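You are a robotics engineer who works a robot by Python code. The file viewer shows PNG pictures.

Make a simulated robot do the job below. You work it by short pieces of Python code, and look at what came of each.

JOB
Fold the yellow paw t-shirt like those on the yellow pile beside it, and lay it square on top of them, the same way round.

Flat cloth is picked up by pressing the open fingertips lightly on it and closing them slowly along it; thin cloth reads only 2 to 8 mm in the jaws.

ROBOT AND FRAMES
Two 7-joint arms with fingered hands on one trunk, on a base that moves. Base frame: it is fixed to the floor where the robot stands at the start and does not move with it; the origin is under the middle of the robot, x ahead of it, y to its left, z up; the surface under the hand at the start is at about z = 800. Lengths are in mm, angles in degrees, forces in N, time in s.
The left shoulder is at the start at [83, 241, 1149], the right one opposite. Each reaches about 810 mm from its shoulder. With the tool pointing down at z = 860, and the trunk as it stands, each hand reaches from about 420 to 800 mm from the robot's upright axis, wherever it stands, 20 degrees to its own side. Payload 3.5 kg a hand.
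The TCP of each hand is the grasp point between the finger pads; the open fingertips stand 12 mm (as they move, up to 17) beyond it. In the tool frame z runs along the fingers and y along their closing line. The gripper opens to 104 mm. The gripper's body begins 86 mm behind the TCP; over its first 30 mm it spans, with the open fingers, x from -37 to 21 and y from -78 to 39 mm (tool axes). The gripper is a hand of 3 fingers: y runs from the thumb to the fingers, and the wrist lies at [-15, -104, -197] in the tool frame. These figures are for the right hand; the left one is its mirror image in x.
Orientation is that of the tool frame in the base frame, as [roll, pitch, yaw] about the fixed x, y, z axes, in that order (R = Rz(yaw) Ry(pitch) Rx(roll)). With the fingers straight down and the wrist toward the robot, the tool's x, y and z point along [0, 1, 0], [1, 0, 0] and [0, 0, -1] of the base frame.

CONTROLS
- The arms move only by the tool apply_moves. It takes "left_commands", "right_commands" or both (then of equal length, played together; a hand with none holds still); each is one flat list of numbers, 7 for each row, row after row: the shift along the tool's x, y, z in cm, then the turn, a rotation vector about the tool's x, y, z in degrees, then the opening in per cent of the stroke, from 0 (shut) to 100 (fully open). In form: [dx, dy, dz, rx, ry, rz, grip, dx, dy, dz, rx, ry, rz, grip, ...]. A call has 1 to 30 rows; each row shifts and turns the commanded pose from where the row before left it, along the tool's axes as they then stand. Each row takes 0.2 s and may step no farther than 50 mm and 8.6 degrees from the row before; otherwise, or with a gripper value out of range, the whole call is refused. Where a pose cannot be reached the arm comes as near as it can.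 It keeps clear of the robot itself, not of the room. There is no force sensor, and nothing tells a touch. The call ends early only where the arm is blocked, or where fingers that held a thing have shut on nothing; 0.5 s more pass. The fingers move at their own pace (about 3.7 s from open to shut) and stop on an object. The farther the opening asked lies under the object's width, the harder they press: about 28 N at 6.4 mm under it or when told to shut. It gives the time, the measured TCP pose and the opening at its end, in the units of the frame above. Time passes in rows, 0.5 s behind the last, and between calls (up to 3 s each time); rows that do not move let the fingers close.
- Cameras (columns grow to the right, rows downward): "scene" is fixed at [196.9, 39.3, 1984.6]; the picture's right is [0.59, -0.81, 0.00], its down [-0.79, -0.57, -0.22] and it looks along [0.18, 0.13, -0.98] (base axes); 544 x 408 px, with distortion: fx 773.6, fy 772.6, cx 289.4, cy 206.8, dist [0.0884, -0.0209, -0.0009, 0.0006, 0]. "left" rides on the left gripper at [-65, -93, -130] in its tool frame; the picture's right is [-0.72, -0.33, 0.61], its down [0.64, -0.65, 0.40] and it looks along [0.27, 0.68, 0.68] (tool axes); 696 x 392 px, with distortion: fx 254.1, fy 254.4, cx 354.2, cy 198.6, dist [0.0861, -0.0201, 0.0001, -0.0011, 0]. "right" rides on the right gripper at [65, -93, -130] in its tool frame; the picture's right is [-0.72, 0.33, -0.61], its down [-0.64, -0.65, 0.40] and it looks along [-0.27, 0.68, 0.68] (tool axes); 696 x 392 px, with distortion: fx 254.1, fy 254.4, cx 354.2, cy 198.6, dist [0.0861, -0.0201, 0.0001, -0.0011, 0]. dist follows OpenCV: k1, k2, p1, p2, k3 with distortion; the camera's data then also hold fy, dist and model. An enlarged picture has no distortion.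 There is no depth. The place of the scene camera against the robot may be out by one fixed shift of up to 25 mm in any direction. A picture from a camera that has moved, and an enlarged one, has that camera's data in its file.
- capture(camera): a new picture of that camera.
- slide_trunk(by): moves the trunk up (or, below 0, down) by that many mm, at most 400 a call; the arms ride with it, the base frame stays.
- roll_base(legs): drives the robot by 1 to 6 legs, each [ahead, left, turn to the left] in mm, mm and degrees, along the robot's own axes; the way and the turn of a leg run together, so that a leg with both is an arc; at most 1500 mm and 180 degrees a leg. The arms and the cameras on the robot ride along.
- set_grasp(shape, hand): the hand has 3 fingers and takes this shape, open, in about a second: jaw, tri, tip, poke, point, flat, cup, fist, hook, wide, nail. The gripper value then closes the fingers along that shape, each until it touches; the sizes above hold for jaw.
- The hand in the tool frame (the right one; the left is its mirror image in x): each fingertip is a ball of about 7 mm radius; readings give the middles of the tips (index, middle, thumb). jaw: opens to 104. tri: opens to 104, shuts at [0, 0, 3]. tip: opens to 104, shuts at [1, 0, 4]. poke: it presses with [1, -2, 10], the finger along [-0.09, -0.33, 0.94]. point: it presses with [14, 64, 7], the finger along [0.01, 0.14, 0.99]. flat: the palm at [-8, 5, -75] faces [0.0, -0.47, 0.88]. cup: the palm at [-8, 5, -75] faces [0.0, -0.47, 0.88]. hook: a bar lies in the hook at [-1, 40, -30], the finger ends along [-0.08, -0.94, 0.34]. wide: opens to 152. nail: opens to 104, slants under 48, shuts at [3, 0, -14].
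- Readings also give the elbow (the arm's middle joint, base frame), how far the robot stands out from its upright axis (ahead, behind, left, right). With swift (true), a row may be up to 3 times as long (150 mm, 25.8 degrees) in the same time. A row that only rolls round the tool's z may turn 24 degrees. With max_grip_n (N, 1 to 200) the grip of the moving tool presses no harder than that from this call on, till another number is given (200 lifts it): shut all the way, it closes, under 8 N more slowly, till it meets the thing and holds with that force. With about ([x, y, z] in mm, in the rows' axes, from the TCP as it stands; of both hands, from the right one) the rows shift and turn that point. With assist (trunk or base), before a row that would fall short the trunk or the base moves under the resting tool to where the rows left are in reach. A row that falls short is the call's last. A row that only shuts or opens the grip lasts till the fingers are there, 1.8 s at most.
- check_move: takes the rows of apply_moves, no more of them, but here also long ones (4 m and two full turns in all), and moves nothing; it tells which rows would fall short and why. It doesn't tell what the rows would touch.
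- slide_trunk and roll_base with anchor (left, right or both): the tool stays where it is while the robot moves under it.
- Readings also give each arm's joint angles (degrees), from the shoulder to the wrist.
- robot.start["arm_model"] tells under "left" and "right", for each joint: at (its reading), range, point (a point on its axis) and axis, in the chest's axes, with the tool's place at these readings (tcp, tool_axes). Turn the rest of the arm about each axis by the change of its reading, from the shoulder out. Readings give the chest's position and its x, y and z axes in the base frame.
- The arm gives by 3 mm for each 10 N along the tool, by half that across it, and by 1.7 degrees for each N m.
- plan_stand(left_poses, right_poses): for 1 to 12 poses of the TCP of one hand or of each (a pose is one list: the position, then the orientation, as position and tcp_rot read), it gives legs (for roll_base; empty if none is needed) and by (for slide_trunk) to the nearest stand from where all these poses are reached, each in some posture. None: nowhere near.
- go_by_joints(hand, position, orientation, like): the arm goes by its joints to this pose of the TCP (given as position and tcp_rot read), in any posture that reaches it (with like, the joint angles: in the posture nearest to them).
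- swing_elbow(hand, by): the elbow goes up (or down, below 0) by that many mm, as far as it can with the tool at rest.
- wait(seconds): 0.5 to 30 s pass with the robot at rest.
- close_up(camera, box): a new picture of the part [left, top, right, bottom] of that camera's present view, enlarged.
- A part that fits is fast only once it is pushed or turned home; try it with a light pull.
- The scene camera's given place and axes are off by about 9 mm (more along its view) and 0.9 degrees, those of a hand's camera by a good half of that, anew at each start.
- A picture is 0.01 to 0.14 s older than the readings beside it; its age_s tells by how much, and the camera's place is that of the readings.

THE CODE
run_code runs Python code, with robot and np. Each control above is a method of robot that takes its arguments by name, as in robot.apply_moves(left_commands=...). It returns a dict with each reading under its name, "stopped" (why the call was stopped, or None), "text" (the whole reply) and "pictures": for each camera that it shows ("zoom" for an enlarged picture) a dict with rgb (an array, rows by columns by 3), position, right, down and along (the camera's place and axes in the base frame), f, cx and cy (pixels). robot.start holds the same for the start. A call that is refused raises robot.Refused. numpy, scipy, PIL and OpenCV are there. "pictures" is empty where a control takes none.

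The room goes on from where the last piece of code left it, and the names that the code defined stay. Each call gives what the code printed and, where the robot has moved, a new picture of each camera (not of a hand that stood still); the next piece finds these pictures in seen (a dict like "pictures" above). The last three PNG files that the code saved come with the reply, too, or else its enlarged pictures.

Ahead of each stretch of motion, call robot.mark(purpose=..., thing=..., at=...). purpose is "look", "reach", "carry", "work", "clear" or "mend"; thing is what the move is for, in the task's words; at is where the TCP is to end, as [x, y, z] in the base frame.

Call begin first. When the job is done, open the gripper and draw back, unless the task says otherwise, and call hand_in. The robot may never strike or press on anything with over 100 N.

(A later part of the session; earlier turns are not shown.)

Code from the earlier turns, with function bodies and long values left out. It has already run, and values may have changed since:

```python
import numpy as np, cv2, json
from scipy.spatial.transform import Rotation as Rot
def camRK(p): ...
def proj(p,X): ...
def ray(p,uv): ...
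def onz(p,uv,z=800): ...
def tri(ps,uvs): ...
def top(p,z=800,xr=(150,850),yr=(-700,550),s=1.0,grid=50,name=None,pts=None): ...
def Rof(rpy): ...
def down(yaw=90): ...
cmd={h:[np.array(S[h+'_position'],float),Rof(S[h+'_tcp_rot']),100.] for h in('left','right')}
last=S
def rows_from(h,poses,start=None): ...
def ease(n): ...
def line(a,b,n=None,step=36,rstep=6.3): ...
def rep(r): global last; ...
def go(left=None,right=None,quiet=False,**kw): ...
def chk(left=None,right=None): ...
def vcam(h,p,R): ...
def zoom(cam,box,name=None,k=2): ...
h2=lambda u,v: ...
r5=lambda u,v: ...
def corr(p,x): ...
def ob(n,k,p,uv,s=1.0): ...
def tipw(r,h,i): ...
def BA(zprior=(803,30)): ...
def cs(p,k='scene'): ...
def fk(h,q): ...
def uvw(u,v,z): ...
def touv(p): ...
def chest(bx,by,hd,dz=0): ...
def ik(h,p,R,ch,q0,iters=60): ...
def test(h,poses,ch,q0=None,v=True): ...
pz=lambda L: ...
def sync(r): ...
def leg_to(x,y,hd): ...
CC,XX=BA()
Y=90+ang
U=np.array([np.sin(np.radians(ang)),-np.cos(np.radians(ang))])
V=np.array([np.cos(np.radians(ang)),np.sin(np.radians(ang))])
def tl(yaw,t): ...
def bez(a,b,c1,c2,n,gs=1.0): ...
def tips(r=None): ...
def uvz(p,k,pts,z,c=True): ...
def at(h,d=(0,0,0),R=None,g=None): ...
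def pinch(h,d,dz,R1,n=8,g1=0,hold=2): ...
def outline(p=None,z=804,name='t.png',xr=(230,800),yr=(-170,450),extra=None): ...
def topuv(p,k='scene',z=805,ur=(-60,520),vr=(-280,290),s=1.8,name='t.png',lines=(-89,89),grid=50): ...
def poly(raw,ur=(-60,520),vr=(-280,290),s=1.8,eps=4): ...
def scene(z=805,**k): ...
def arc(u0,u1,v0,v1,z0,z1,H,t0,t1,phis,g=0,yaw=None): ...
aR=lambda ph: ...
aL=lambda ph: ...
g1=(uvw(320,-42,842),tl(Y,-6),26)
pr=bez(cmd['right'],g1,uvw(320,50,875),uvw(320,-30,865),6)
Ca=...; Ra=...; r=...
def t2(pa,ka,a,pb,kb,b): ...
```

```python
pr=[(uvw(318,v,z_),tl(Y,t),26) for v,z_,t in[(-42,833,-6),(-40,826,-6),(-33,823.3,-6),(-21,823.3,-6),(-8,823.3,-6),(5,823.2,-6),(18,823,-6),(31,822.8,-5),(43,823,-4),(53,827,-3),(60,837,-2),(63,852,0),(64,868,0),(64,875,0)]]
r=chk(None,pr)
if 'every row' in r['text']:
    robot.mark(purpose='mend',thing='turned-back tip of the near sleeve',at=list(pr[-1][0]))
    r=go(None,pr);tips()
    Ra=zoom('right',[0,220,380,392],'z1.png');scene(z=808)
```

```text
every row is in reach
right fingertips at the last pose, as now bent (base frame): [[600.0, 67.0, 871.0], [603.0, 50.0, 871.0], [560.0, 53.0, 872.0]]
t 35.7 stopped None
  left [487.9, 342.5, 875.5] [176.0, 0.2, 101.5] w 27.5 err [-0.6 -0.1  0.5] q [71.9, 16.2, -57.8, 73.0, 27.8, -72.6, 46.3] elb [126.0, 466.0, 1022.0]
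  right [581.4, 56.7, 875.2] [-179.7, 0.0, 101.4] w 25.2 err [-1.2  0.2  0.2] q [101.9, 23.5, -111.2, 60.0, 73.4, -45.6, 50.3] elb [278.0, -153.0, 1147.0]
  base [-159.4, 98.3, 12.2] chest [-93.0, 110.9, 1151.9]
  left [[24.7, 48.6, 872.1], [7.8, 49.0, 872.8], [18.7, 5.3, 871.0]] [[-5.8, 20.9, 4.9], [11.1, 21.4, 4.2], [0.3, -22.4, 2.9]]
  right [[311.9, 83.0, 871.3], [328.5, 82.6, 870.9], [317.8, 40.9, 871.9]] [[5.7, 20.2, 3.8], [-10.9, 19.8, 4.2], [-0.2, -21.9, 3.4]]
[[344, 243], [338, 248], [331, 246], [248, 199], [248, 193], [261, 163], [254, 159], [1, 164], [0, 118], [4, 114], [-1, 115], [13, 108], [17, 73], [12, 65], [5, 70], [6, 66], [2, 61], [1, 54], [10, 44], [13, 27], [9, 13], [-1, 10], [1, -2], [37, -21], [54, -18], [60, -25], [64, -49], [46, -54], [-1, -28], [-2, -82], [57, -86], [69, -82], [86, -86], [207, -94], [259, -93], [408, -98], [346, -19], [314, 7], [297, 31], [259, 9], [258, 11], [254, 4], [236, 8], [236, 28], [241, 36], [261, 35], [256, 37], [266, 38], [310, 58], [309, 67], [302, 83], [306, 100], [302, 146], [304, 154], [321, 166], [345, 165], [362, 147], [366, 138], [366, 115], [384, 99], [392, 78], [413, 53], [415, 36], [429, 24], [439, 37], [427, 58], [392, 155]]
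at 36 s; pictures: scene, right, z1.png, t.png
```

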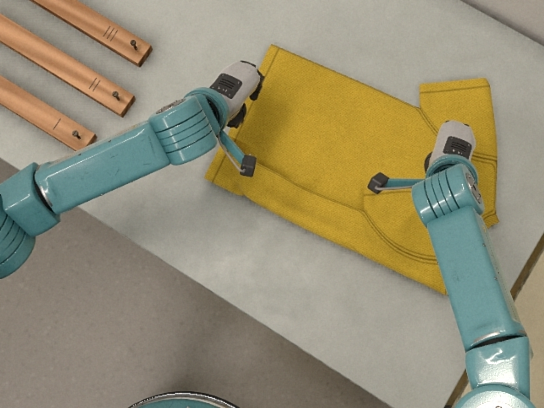

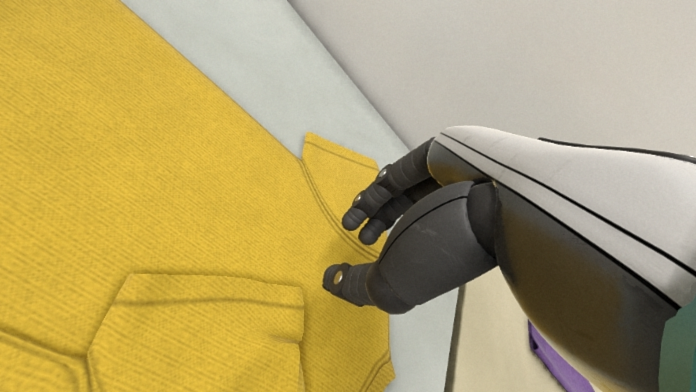

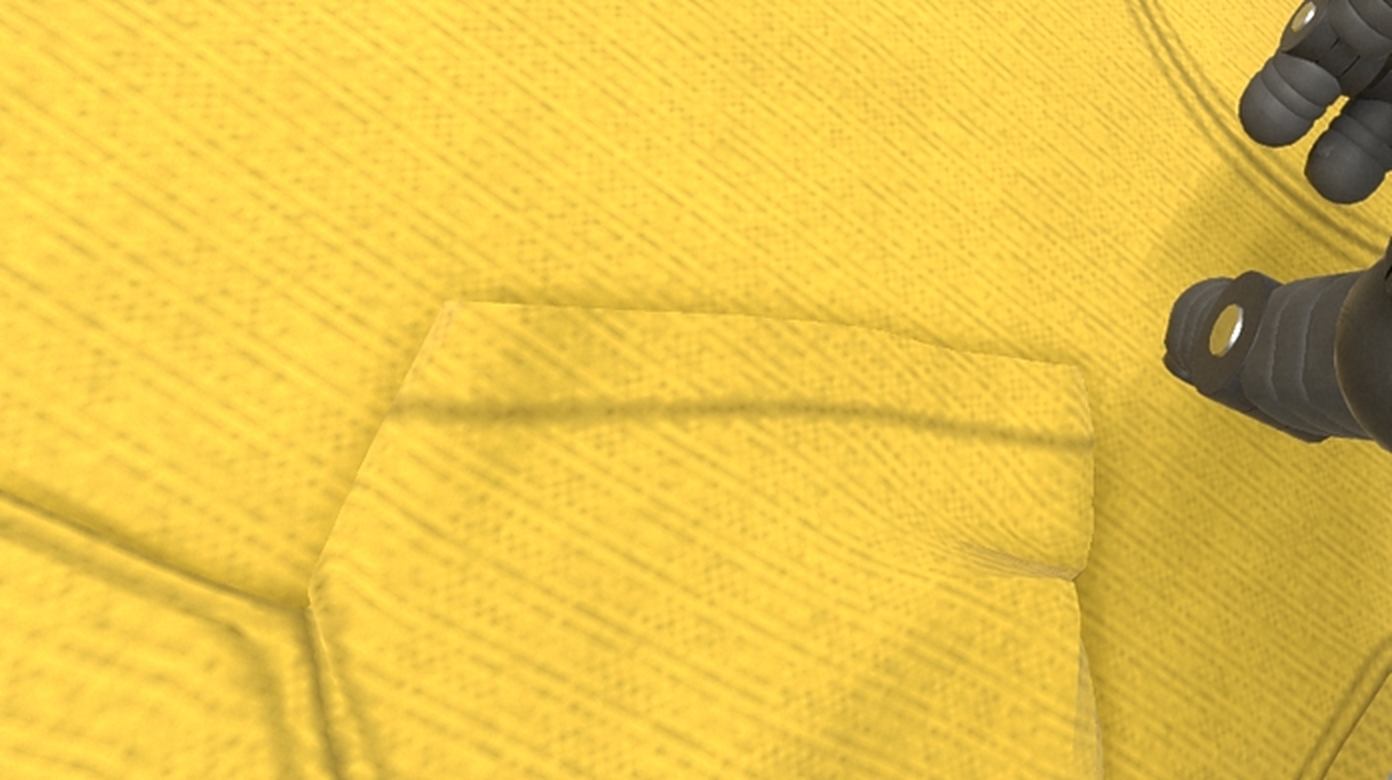

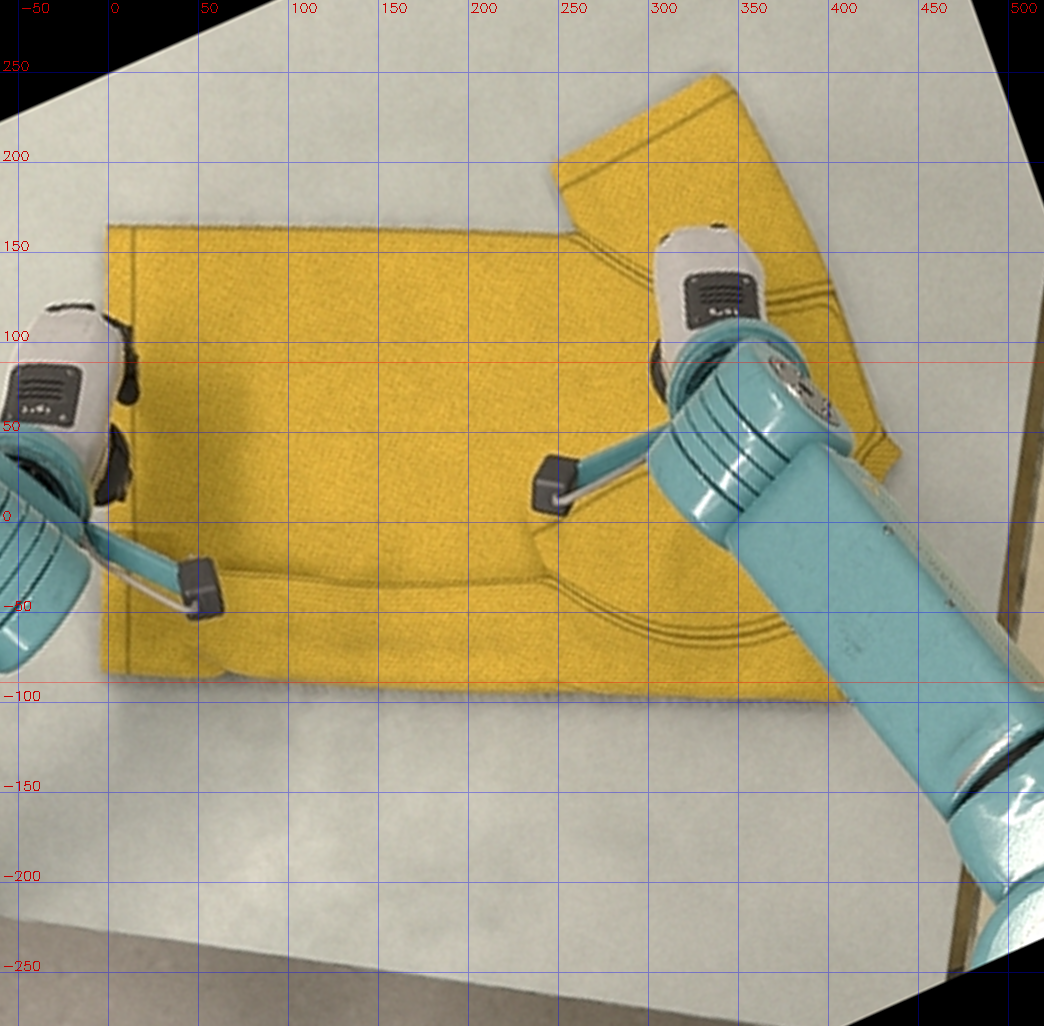

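```python
farL=[(uvw(24,154,813),tl(Y,0)),(uvw(24,92,852),tl(Y,10)),(uvw(22,45,820),tl(Y,20)),(uvw(22,10,850),tl(Y,10))]
farR=[(uvw(328,208,813),tl(Y+12,0)),(uvw(325,85,905),tl(Y,8)),(uvw(322,-25,824),tl(Y-8,12)),(uvw(322,-85,824),tl(Y-8,0)),(uvw(322,-85,870),tl(Y-8,0))]
for b in[(-25,190,12),(-25,140,12),(-20,100,12),(-40,140,12)]:
    ch=chest(*b);print(b,test('left',farL,ch,last['left_joint angles'],False),test('right',farR,ch,last['right_joint angles'],False))
def ori(h,dy,t,rl,base=None):
    # closing line along u; dy: yaw toward pointing away from the robot; rl: lean about the closing line, tips away from the robot
    b=Y if base is None else base
    if h=='left': return down(b-90+dy)*Rot.from_euler('y',rl,degrees=True)*Rot.from_euler('x',-t,degrees=True)
    return down(b+90-dy)*Rot.from_euler('y',-rl,degrees=True)*Rot.from_euler('x',-t,degrees=True)
for h in('left','right'): print(h,ori(h,20,0,20).as_matrix().round(2).T.tolist())
for near,far in(('left','right'),('right','left')):
  for b in[(-25,140,12),(-10,140,0),(-10,100,-10),(-10,100,20)]:
    ch=chest(*b);o={}
    for h,v in((near,-62),(far,62)):
        o[h]=test(h,[(uvw(20,v,815),ori(h,15,0,5)),(uvw(220,v-6,980),ori(h,15,0,5)),(uvw(410,v-12,830),ori(h,15,0,5))],ch,None,False)
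    print('half near',near,b,o)
```

```text
(-25, 190, 12) [(np.float64(0.0), 29), (np.float64(0.0), 36), (np.float64(0.0), 34), (np.float64(0.0), 22)] [(np.float64(0.0), 45), (np.float64(0.0), 35), (np.float64(0.0), 14), (np.float64(0.0), 7), (np.float64(0.0), 3)]
(-25, 140, 12) [(np.float64(0.0), 35), (np.float64(0.0), 39), (np.float64(0.0), 36), (np.float64(0.0), 27)] [(np.float64(0.0), 41), (np.float64(0.0), 38), (np.float64(0.0), 17), (np.float64(0.0), 9), (np.float64(0.0), 5)]
(-20, 100, 12) [(np.float64(0.0), 40), (np.float64(0.0), 42), (np.float64(0.0), 34), (np.float64(0.0), 27)] [(np.float64(0.0), 38), (np.float64(0.0), 40), (np.float64(0.0), 19), (np.float64(0.0), 12), (np.float64(0.0), 8)]
(-40, 140, 12) [(np.float64(0.0), 32), (np.float64(0.0), 41), (np.float64(0.0), 40), (np.float64(0.0), 29)] [(np.float64(0.0), 27), (np.float64(0.0), 42), (np.float64(0.0), 20), (np.float64(0.0), 12), (np.float64(0.0), 8)]
left [[0.8, 0.49, 0.34], [0.52, -0.85, 0.0], [0.29, 0.18, -0.94]]
right [[-0.93, 0.14, -0.34], [0.15, 0.99, 0.0], [0.34, -0.05, -0.94]]
half near left (-25, 140, 12) {'left': [(np.float64(0.0), 33), (np.float64(0.0), 33), (np.float64(109.5), 0)], 'right': [(np.float64(0.0), 23), (np.float64(0.0), 44), (np.float64(0.0), 47)]}
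half near left (-10, 140, 0) {'left': [(np.float64(0.0), 18), (np.float64(0.0), 28), (np.float64(0.0), 13)], 'right': [(np.float64(16.4), 0), (np.float64(0.0), 39), (np.float64(0.0), 44)]}
half near left (-10, 100, -10) {'left': [(np.float64(0.0), 13), (np.float64(0.0), 14), (np.float64(0.0), 35)], 'right': [(np.float64(264.5), 0), (np.float64(0.0), 12), (np.float64(0.0), 28)]}
half near left (-10, 100, 20) {'left': [(np.float64(0.0), 39), (np.float64(0.0), 30), (np.float64(120.9), 0)], 'right': [(np.float64(0.0), 31), (np.float64(0.0), 47), (np.float64(0.0), 54)]}
half near right (-25, 140, 12) {'right': [(np.float64(0.0), 35), (np.float64(0.0), 24), (np.float64(0.0), 35)], 'left': [(np.float64(0.0), 49), (np.float64(0.0), 23), (np.float64(209.2), 0)]}
half near right (-10, 140, 0) {'right': [(np.float64(0.0), 20), (np.float64(0.0), 34), (np.float64(0.0), 43)], 'left': [(np.float64(0.0), 48), (np.float64(0.0), 45), (np.float64(21.9), 0)]}
half near right (-10, 100, -10) {'right': [(np.float64(44.7), 0), (np.float64(0.0), 33), (np.float64(0.0), 50)], 'left': [(np.float64(0.0), 41), (np.float64(0.0), 41), (np.float64(0.0), 31)]}
half near right (-10, 100, 20) {'right': [(np.float64(0.0), 39), (np.float64(0.0), 16), (np.float64(0.0), 24)], 'left': [(np.float64(0.0), 41), (np.float64(0.0), 17), (np.float64(255.3), 0)]}
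at 36 s; pictures: none, as the robot has not moved
```

```python
PA=7.3;PU=np.array([np.sin(np.radians(PA)),-np.cos(np.radians(PA))]);PV=np.array([np.cos(np.radians(PA)),np.sin(np.radians(PA))])
PO=np.array([540.,-229.])   # middle between the collar tips of the top shirt
def pw(a,b,z): return np.r_[PO+a*PU+b*PV,z]
def topile(p): p=np.atleast_2d(p)[:,:2]-PO; return np.c_[p@PU,p@PV]
for n in XX:
    if n[0]=='p' and n[1].isupper(): print(n,topile(XX[n]).round(1),XX[n][2].round())
def wr(h,p,R): return p+R.apply([-15 if h=='right' else 15,-104,-197])
def sh(h,b,dz=0):
    c,Rc=chest(*b,dz);return c+Rc@np.array([20,240.5 if h=='left' else -240.5,0])
for near,far in(('left','right'),('right','left')):
  for dy,rl in((0,0),(15,10),(25,15)):
    best=[]
    for hd in range(-60,20,5):
        b=(10,-95,hd);ds=[]
        for h,v in((near,-62),(far,62)):
            for a,z_,t in((205,1060,15),(30,882,25)):
                R=ori(h,dy,t if h=='left' else -t,rl,90+PA);ds.append(np.linalg.norm(wr(h,pw(a,v,z_),R)-sh(h,b)))
        best.append((max(ds),hd,np.round(ds)))
    print(near,dy,rl,min(best,key=lambda x:x[0])[1:])
```

```text
pColF [[-0.1 49. ]] 856.0
pColF2 [[-6.6 48. ]] 834.0
pColN [[ -0.6 -50.4]] 854.0
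pColN2 [[ -6.5 -52.1]] 834.0
pColN3 [[ -1.3 -51.6]] 811.0
pFoldF [[209.6  85.2]] 865.0
pHemF [[19.5 90.3]] 850.0
pShF [[25.8 87.4]] 861.0
pShN [[ 26.4 -90.1]] 860.0
left 0 0 (0, array([603., 471., 591., 541.]))
left 15 10 (-5, array([555., 407., 562., 522.]))
left 25 15 (-5, array([554., 396., 535., 505.]))
right 0 0 (-25, array([579., 526., 576., 466.]))
right 15 10 (-25, array([531., 486., 539., 413.]))
right 25 15 (-30, array([525., 490., 510., 374.]))
at 36 s; pictures: none, as the robot has not moved
```

```python
lg=leg_to(-36,135,12.2);lg[2]=0.0;print(lg)
robot.mark(purpose='reach',thing='far hem corner and far sleeve of the yellow paw t-shirt',at=list(uvw(326,208,835)))
r=robot.roll_base(legs=[lg]);sync(r);rep(r);tips()
scene(z=806);
```

```text
[128.368741384817, 9.793683437704761, 0.0]
t 37.3 stopped None
  left [609.1, 378.0, 875.1] [176.1, 0.2, 101.5] w 27.5 err [0. 0. 0.] q [71.9, 16.2, -57.8, 73.0, 27.8, -72.6, 46.3] elb [247.0, 501.0, 1021.9]
  right [702.8, 92.7, 874.7] [-179.9, 0.0, 101.4] w 25.2 err [0. 0. 0.] q [101.9, 23.5, -111.3, 60.1, 73.0, -45.4, 50.8] elb [399.0, -118.0, 1147.0]
  base [-30.6, 131.6, 12.4] chest [28.2, 146.5, 1151.9]
  left [[13.8, 174.4, 871.7], [-3.1, 174.8, 872.3], [7.8, 131.1, 870.7]] [[-5.8, 20.9, 4.9], [11.1, 21.4, 4.2], [0.3, -22.4, 2.9]]
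  right [[300.5, 209.1, 870.9], [317.1, 208.7, 870.5], [306.4, 167.0, 871.3]] [[5.7, 20.2, 3.8], [-10.9, 19.8, 4.2], [-0.2, -21.9, 3.4]]
[[431, 28], [339, 137], [309, 161], [288, 185], [259, 175], [259, 162], [240, 159], [223, 162], [-1, 164], [1, 159], [-1, 162], [-1, 157], [-3, 159], [0, 144], [23, 133], [33, 137], [46, 132], [51, 107], [49, 103], [34, 99], [24, 107], [-1, 118], [-2, -82], [57, -85], [69, -81], [83, -86], [197, -93], [273, -93], [408, -98], [415, -94], [425, -76], [434, -68], [427, -56], [421, -31], [422, -2]]
at 37 s; pictures: scene, right, left, t.png
```

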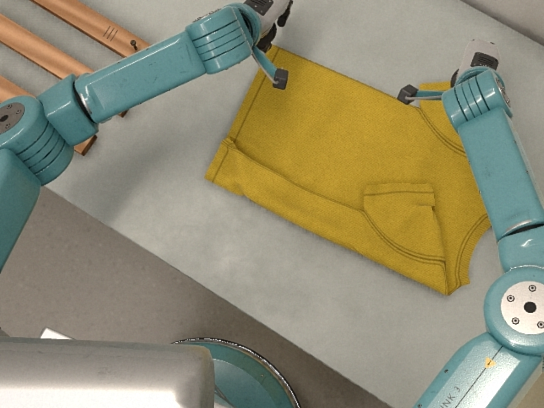

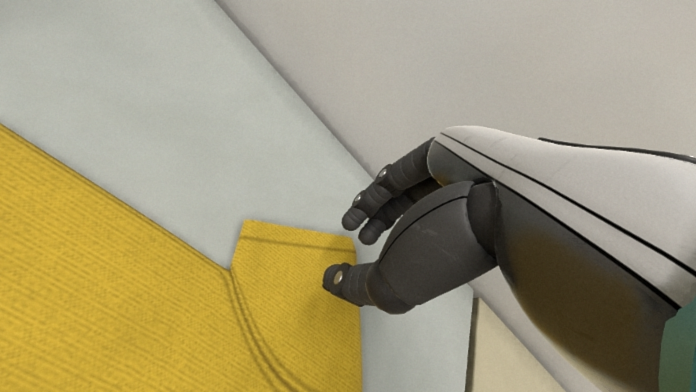

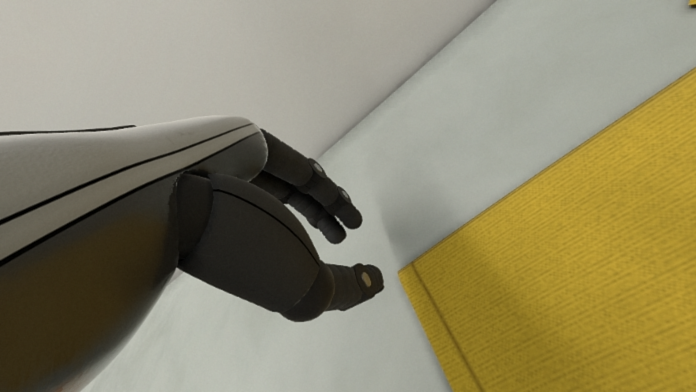

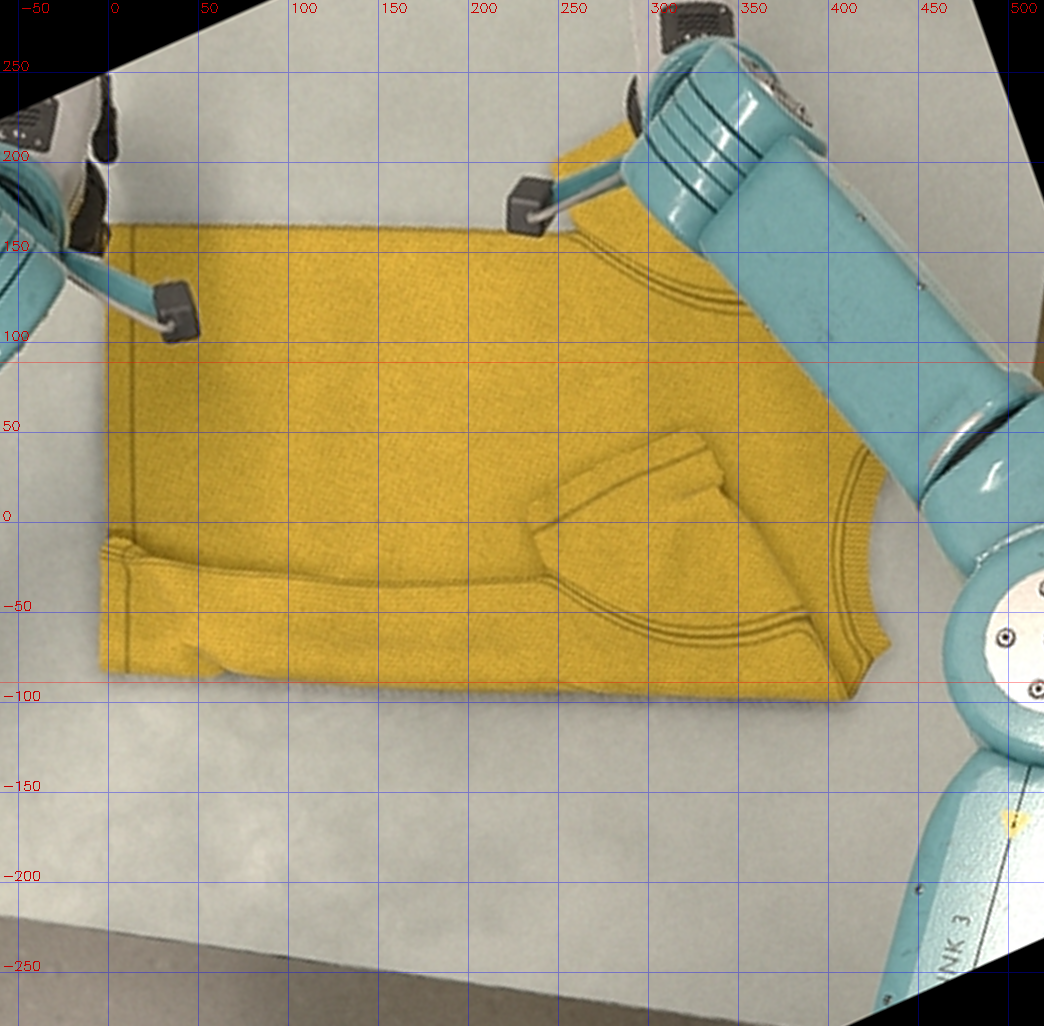

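```python
print('L',touv(onz(cs(seen['left'],'left'),[(398.5,272),(550,168),(452,390)],804)).round(1).tolist())
print('R',touv(onz(cs(seen['right'],'right'),[(230,270),(244.5,220),(345,231.5),(360,300),(362,385)],806)).round(1).tolist())
gl=(uvw(23,152,826),tl(Y,-2.5),36);gl2=(uvw(23,152,811),tl(Y,-2.5),36)
yr=Y+14;d=np.array([-np.sin(np.radians(14)),np.cos(np.radians(14))])
fc=np.array([326,234.]);tc=fc-26.5*d
gr=(uvw(*tc,826),tl(yr,1),36);gr2=(uvw(*tc,811),tl(yr,1),36)
pl=bez(cmd['left'],gl,uvw(14,152,860),uvw(23,152,845),5)+line(gl,gl2,3)
pr=bez(cmd['right'],gr,uvw(318,198,865),uvw(*tc,845),5)+line(gr,gr2,3)
r=chk(pl,pr)
print([touv(gr2[0]+gr2[1].apply(q)).round(1).tolist() for q in([6,26.5,4],[-11,26.5,4],[0,-26.5,3])])
```

```text
L [[-0.5, 165.4], [128.6, 163.4], [-2.7, 86.3]]
R [[260.7, 161.2], [245.8, 197.2], [328.1, 250.8], [371.0, 200.5], [396.8, 145.0]]
every row is in reach
left fingertips at the last pose, as now bent (base frame): [[632.0, 361.0, 806.0], [629.0, 378.0, 806.0], [589.0, 359.0, 809.0]]
right fingertips at the last pose, as now bent (base frame): [[742.0, 85.0, 808.0], [750.0, 69.0, 808.0], [707.0, 61.0, 808.0]]
[[[320.2, 232.6]], [[336.7, 236.7]], [[338.8, 182.6]]]
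at 37 s; pictures: scene
```

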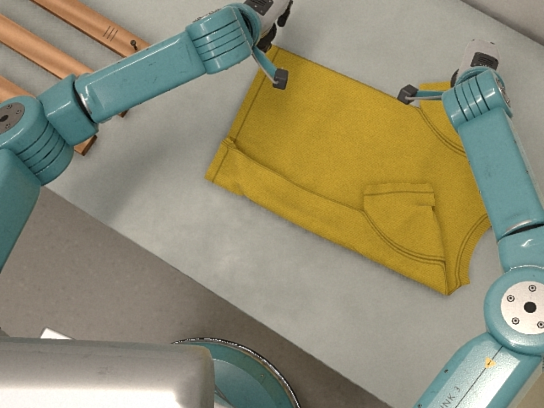

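```python
tc=tc+[-3,2]
gl=(uvw(23,152.5,826),tl(Y,-2.5),36);gl2=(uvw(23,152.5,811),tl(Y,-2.5),36)
gr=(uvw(*tc,826),tl(yr,1),36);gr2=(uvw(*tc,811),tl(yr,1),36)
pl=bez(cmd['left'],gl,uvw(14,152,860),uvw(23,152,845),5)+line(gl,gl2,3)
pr=bez(cmd['right'],gr,uvw(318,198,865),uvw(*tc,845),5)+line(gr,gr2,3)
robot.mark(purpose='reach',thing='far hem corner and far sleeve of the yellow paw t-shirt',at=list(gr2[0]))
r=go(pl,pr);tips()
zoom('left',[300,170,500,330],'z1.png');zoom('right',[230,170,430,330],'z2.png');
```

```text
t 39.2 stopped None
  left [611.5, 363.4, 812.5] [-177.6, 0.0, 101.5] w 37.6 err [0.2 0.2 1.5] q [70.4, 9.2, -58.6, 57.9, 29.2, -67.2, 42.4] elb [256.0, 466.0, 1013.0]
  right [728.7, 74.4, 813.9] [178.9, -0.1, 115.1] w 35.9 err [0.4 0.3 2.9] q [89.3, 19.9, -101.1, 38.7, 89.0, -35.1, 9.8] elb [394.0, -99.0, 1088.0]
  base [-30.2, 131.7, 12.4] chest [27.8, 146.6, 1152.1]
  left [[28.5, 177.0, 807.3], [11.5, 177.6, 807.3], [23.0, 124.8, 811.3]] [[-5.8, 24.5, 4.2], [11.2, 25.1, 4.2], [-0.1, -27.8, 2.4]]
  right [[316.7, 233.8, 810.4], [334.5, 238.2, 810.8], [335.3, 186.3, 809.7]] [[6.7, 25.3, 4.0], [-11.7, 25.4, 3.6], [-0.1, -25.2, 3.7]]
at 40 s; pictures: scene, right, left, z1.png, z2.png
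```

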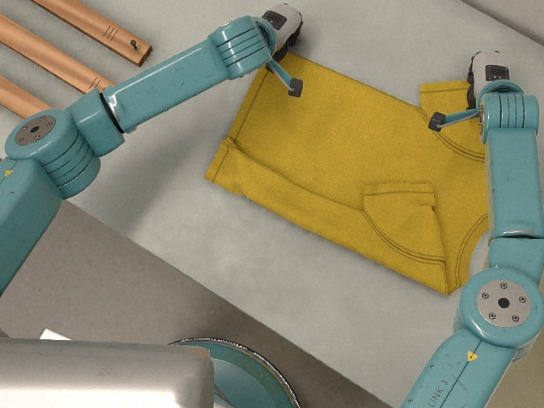

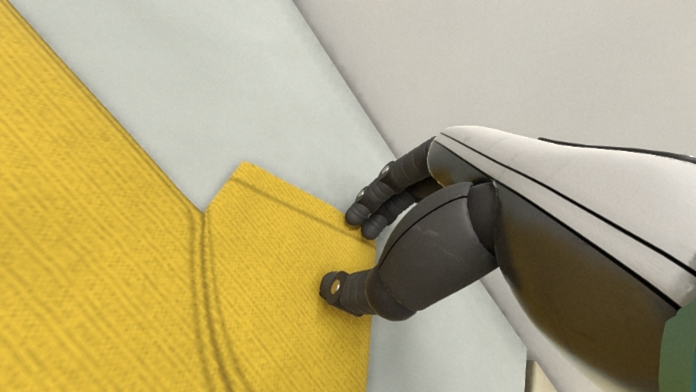

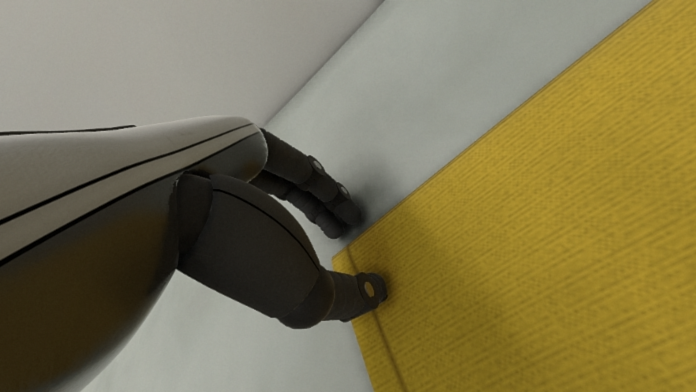

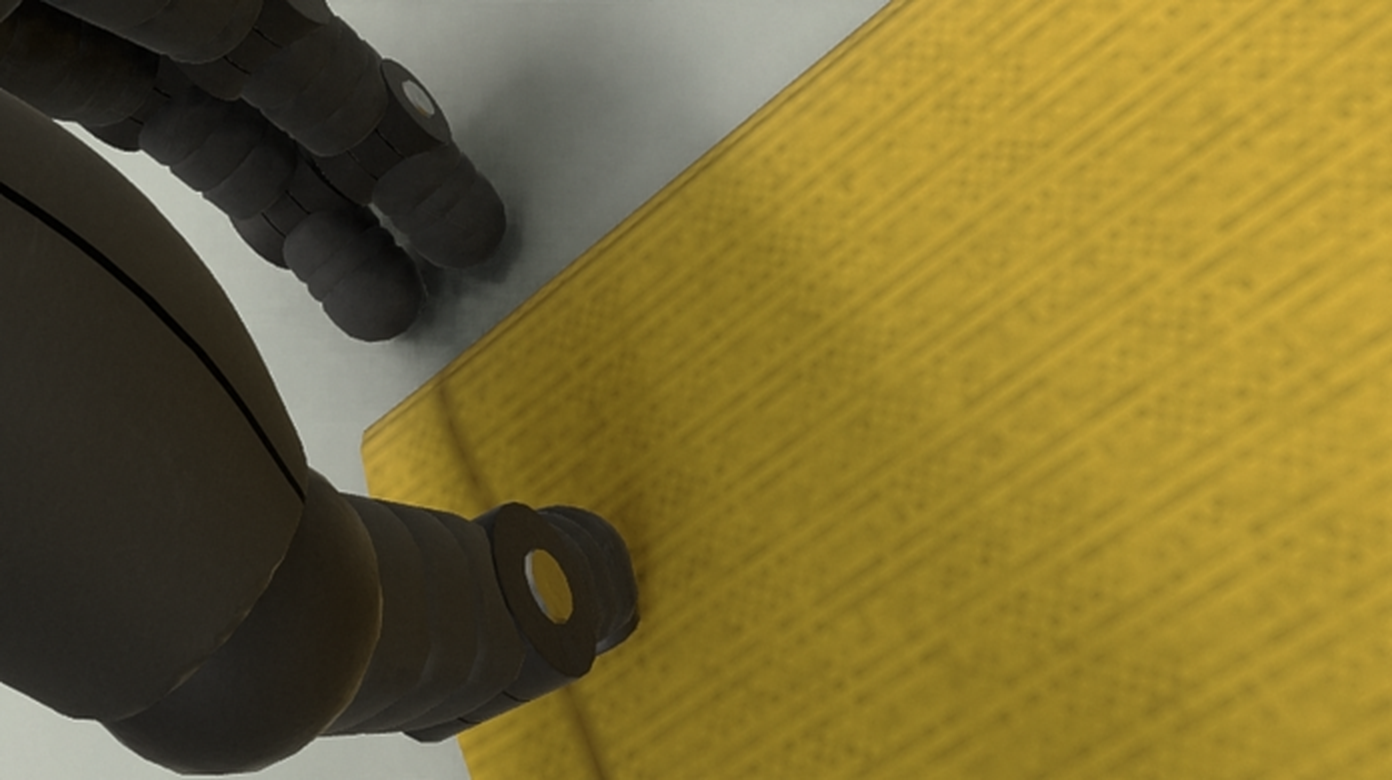

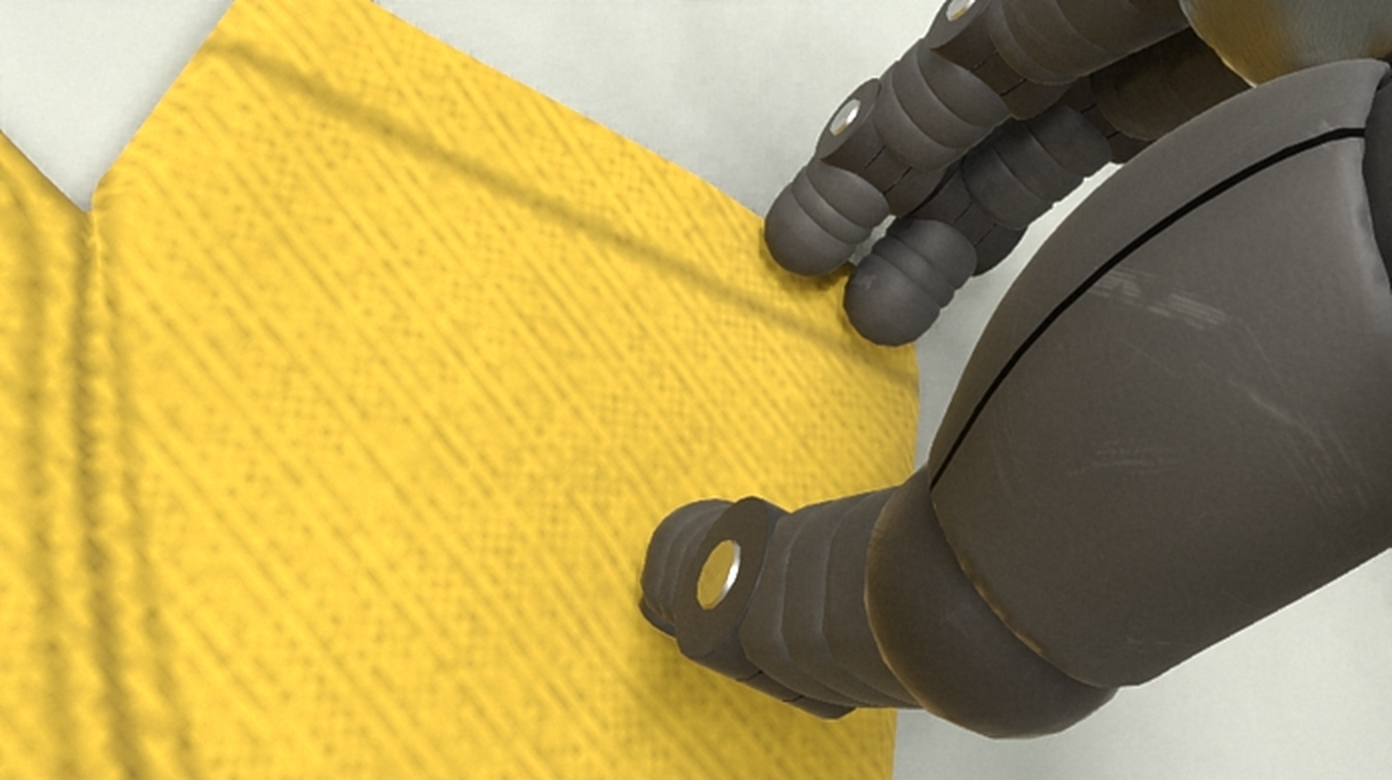

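```python
dR=d[0]*U+d[1]*V
r=go(pinch('left',-V*21,-0.7,tl(Y,-2.5)),pinch('right',-dR*21,0,tl(yr,0)));tips()
zoom('left',[300,170,500,330],'z1.png');zoom('right',[230,170,430,330],'z2.png');
```

```text
t 42.4 stopped None
  left [591.3, 359.2, 811.9] [-177.6, 0.1, 101.6] w 3.6 err [0.5 0.2 1.6] q [67.8, 12.4, -58.7, 66.8, 27.8, -71.0, 45.6] elb [244.0, 480.0, 1001.0]
  right [709.5, 65.4, 810.7] [179.8, 0.1, 115.2] w 1.9 err [ 0.2  0.3 -0.3] q [91.1, 25.6, -104.4, 50.4, 82.7, -34.8, 19.9] elb [393.0, -129.0, 1097.0]
  base [-30.2, 131.7, 12.4] chest [28.1, 146.6, 1151.9]
  left [[30.2, 139.4, 807.8], [11.6, 137.6, 809.4], [23.0, 129.2, 812.3]] [[-7.3, 7.5, 3.8], [11.3, 5.7, 2.2], [0.0, -2.9, -0.3]]
  right [[327.4, 184.4, 812.0], [344.4, 193.4, 810.5], [330.4, 201.2, 816.9]] [[8.0, -3.9, -1.3], [-10.6, 0.7, 0.2], [1.1, 11.7, -6.2]]
at 44 s; pictures: scene, right, left, z1.png, z2.png
```

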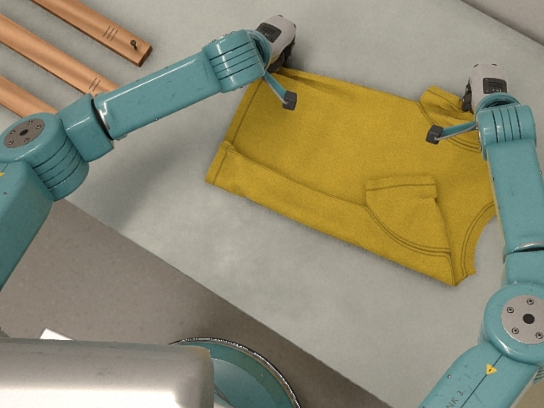

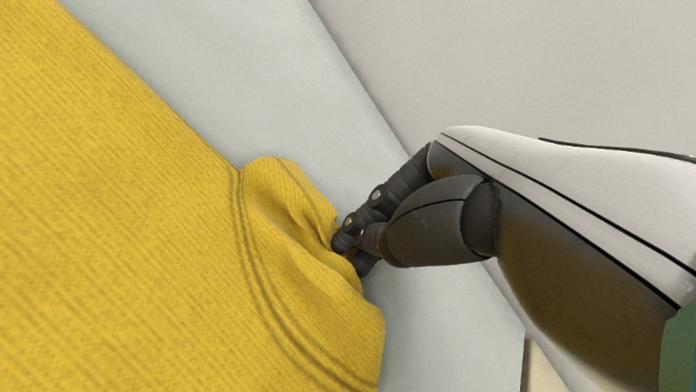

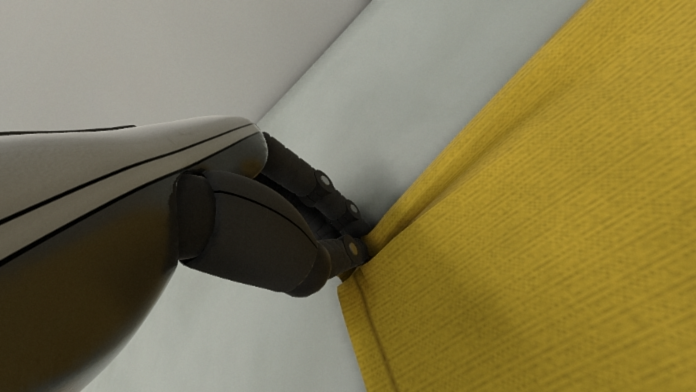

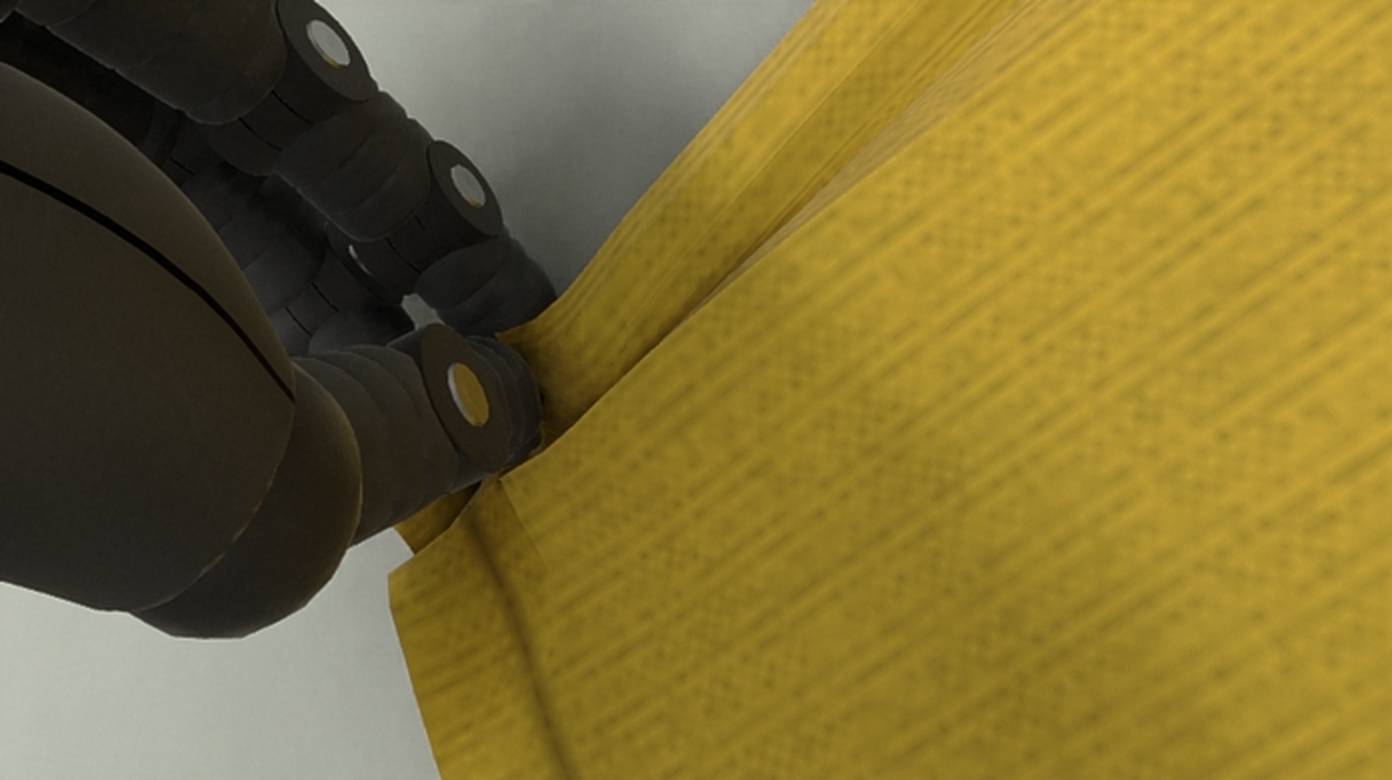

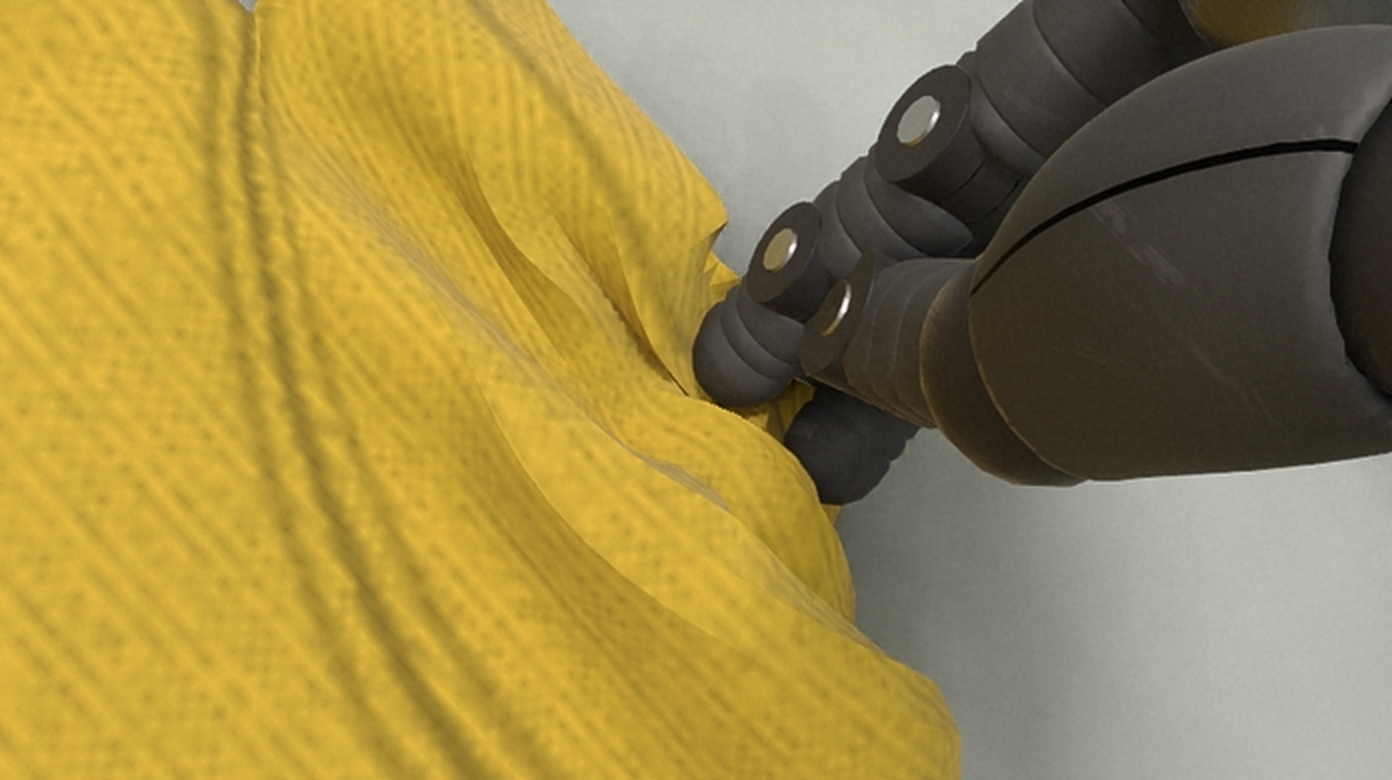

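```python
scene(z=806,name=None)
l0=touv(cmd['left'][0])[0];r0=touv(cmd['right'][0])[0];print(l0,r0)
robot.mark(purpose='work',thing='fold the far side of the yellow paw t-shirt over its back',at=list(uvw(325,0,824)))
pl=[(uvw(23,l0[1]-dv,z_),tl(Y,t),0) for dv,z_,t in[(0.5,814,-2),(2,819,-1),(4,825,0),(7,830,1)]]
pr=[(uvw(r0[0],r0[1]-dv,z_),tl(yr-a,t),0) for dv,z_,t,a in[(0.5,816,0,0),(3,826,0,1),(8,838,1,2),(15,850,2,3)]]
r=go(pl,pr);tips()
zoom('right',[230,170,430,330],'z2.png');scene(z=806);
```

```text
[[432, 51], [392, 119], [379, 126], [358, 162], [341, 153], [327, 137], [308, 123], [307, 116], [289, 117], [288, 142], [294, 147], [305, 145], [346, 177], [343, 186], [335, 189], [328, 184], [323, 186], [317, 202], [316, 199], [305, 203], [267, 204], [260, 194], [257, 173], [251, 169], [141, 156], [31, 137], [38, 125], [23, 123], [21, 118], [53, 104], [69, 106], [77, 97], [78, 78], [62, 74], [58, 81], [11, 104], [5, 102], [-3, 89], [-1, -84], [1, -87], [56, -86], [68, -82], [87, -86], [197, -87], [417, -80], [429, -57], [437, -49], [426, -31], [422, -8], [423, 21]]
[ 23.  131.5] [334.49129004 189.910953  ]
t 45.0 stopped None
  left [584.1, 358.0, 830.0] [178.9, 0.0, 101.5] w 0.2 err [0.2 0.3 0. ] q [66.6, 15.3, -58.8, 75.3, 24.8, -73.4, 49.0] elb [236.0, 494.0, 997.0]
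  right [694.7, 62.0, 850.1] [177.9, -0.2, 112.3] w 0.0 err [ 0.1 -0.2  0.1] q [98.8, 31.8, -110.4, 65.8, 73.8, -36.0, 38.0] elb [391.0, -161.0, 1133.0]
  base [-30.2, 131.7, 12.4] chest [28.4, 146.6, 1152.3]
  left [[30.0, 132.4, 826.3], [11.5, 130.8, 827.1], [22.3, 121.8, 829.1]] [[-7.3, 7.5, 3.8], [11.2, 6.0, 3.0], [0.4, -3.0, 0.8]]
  right [[327.8, 174.5, 847.5], [346.6, 170.9, 851.2], [334.9, 185.7, 852.0]] [[6.8, 0.8, 2.7], [-10.9, -6.2, -1.4], [-2.3, 10.6, -1.5]]
[[438, 58], [401, 104], [373, 125], [351, 151], [306, 116], [304, 111], [286, 112], [283, 128], [286, 138], [295, 144], [304, 142], [346, 171], [344, 181], [333, 188], [322, 189], [317, 207], [318, 211], [315, 211], [318, 216], [298, 216], [252, 208], [254, 172], [250, 169], [76, 144], [39, 134], [28, 136], [23, 122], [13, 113], [8, 113], [7, 110], [51, 91], [56, 91], [59, 94], [66, 93], [75, 83], [73, 80], [77, 67], [75, 62], [59, 59], [11, 91], [-4, 71], [-4, -26], [1, -87], [56, -86], [68, -83], [204, -87], [412, -82], [418, -79], [427, -61], [437, -49], [424, -26], [422, 12], [426, 34]]
at 47 s; pictures: scene, right, left, z2.png, t.png
```

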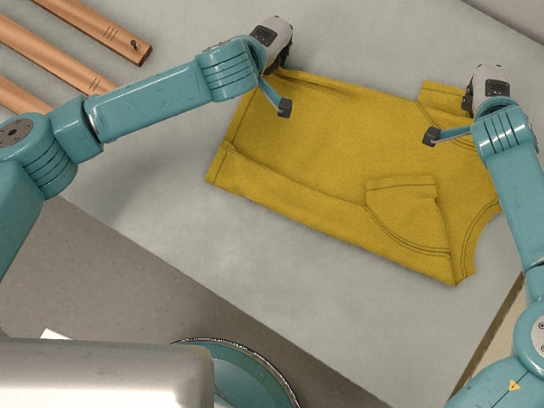

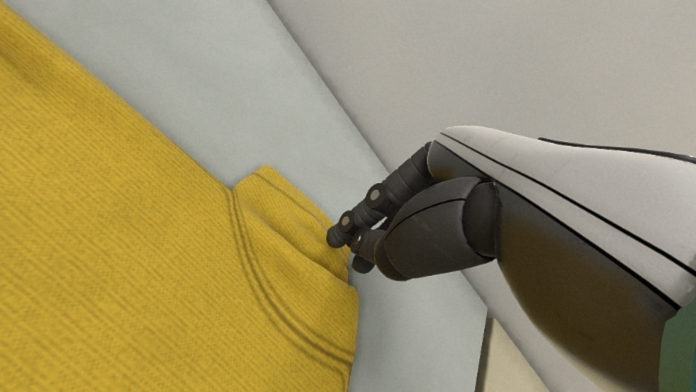

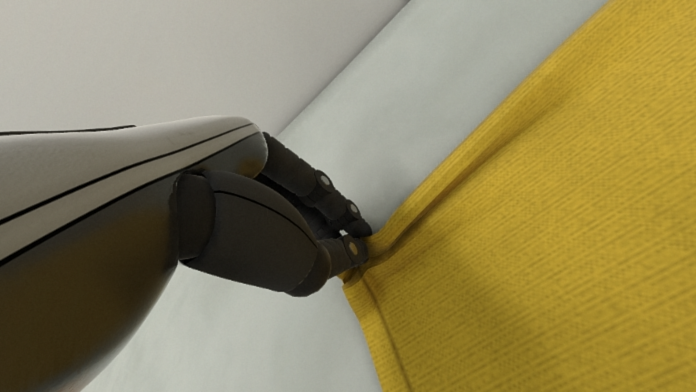

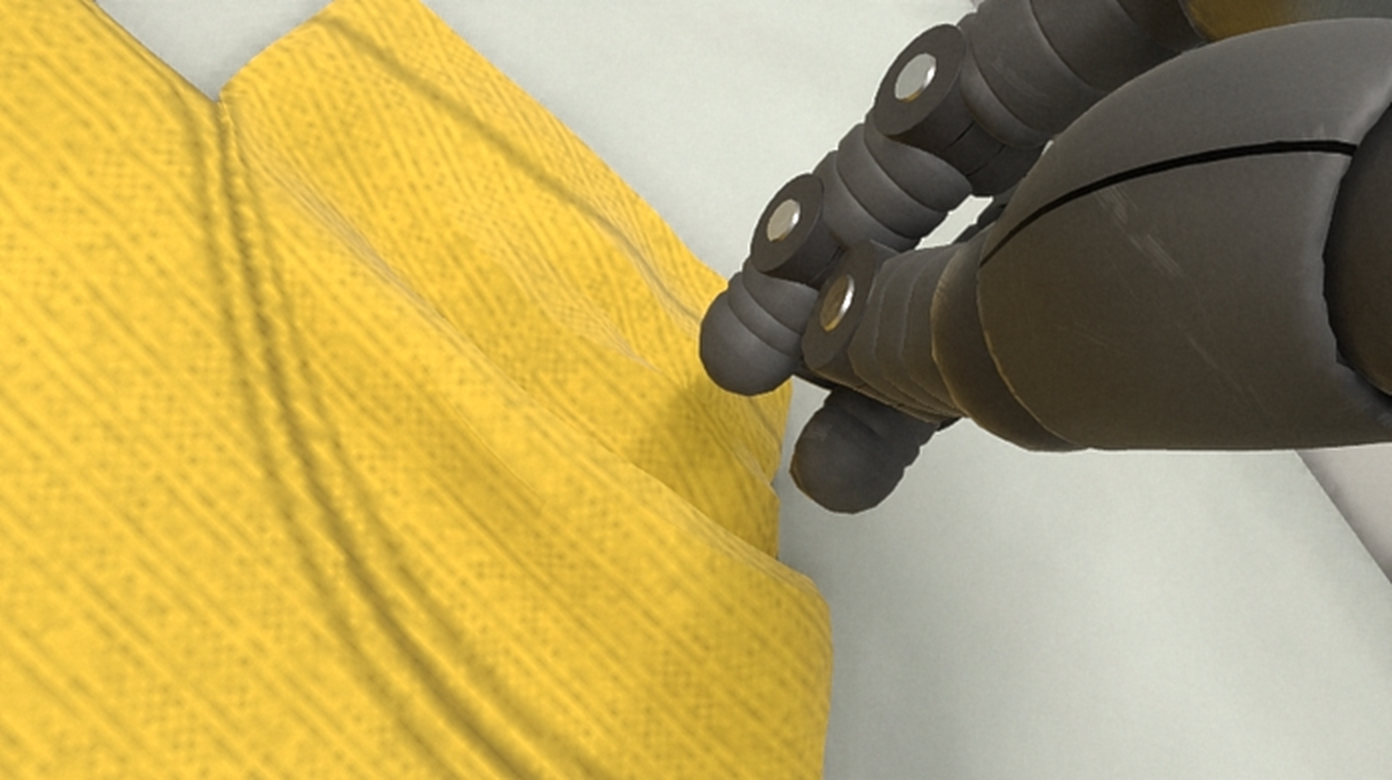

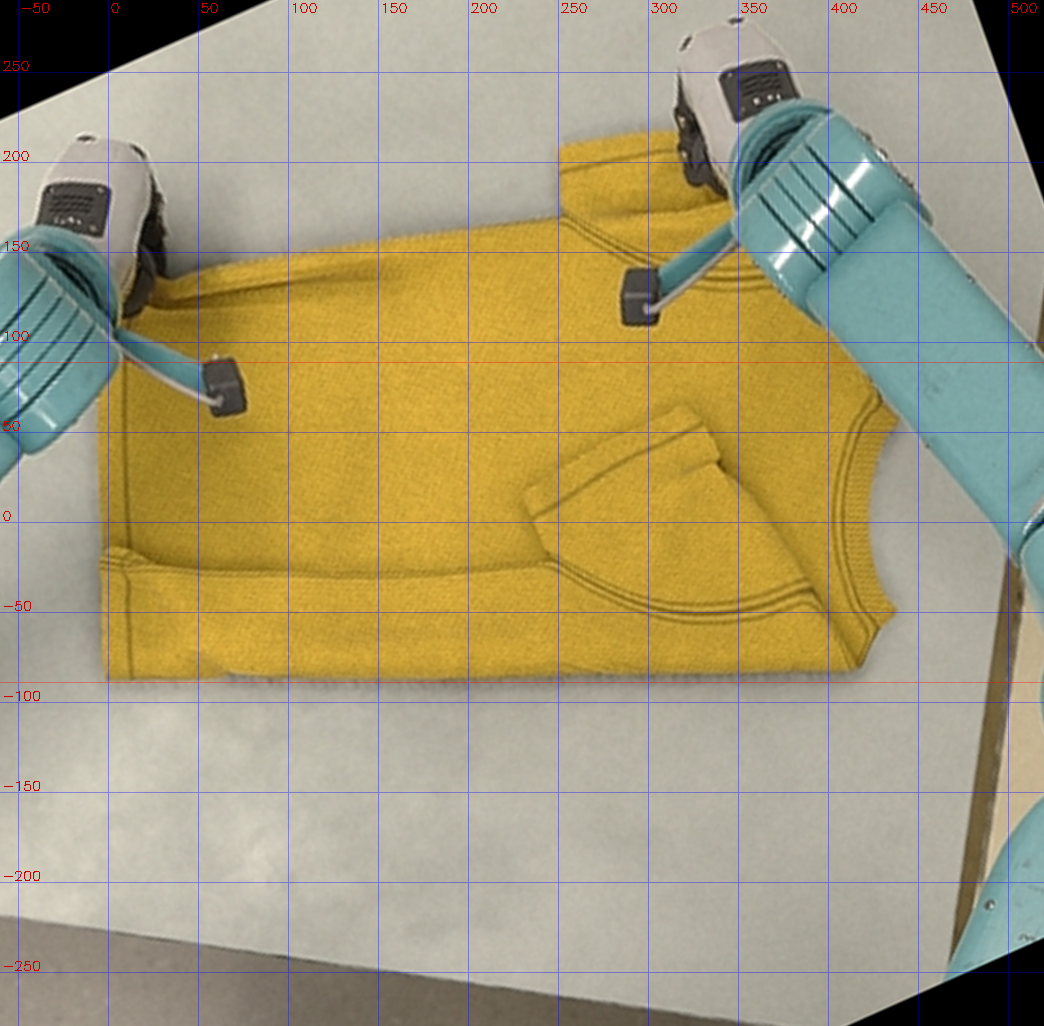

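```python
Ra=zoom('right',[200,140,400,392],'z1.png');Ca=zoom('scene',[400,60,520,170],'z2.png')
topuv(Ra,'right',z=808,ur=(230,420),vr=(90,260),s=5,grid=20,lines=())
zoom('left',[300,170,500,330],'z3.png');
```

```text
at 47 s; pictures: z2.png, t.png, z3.png
```

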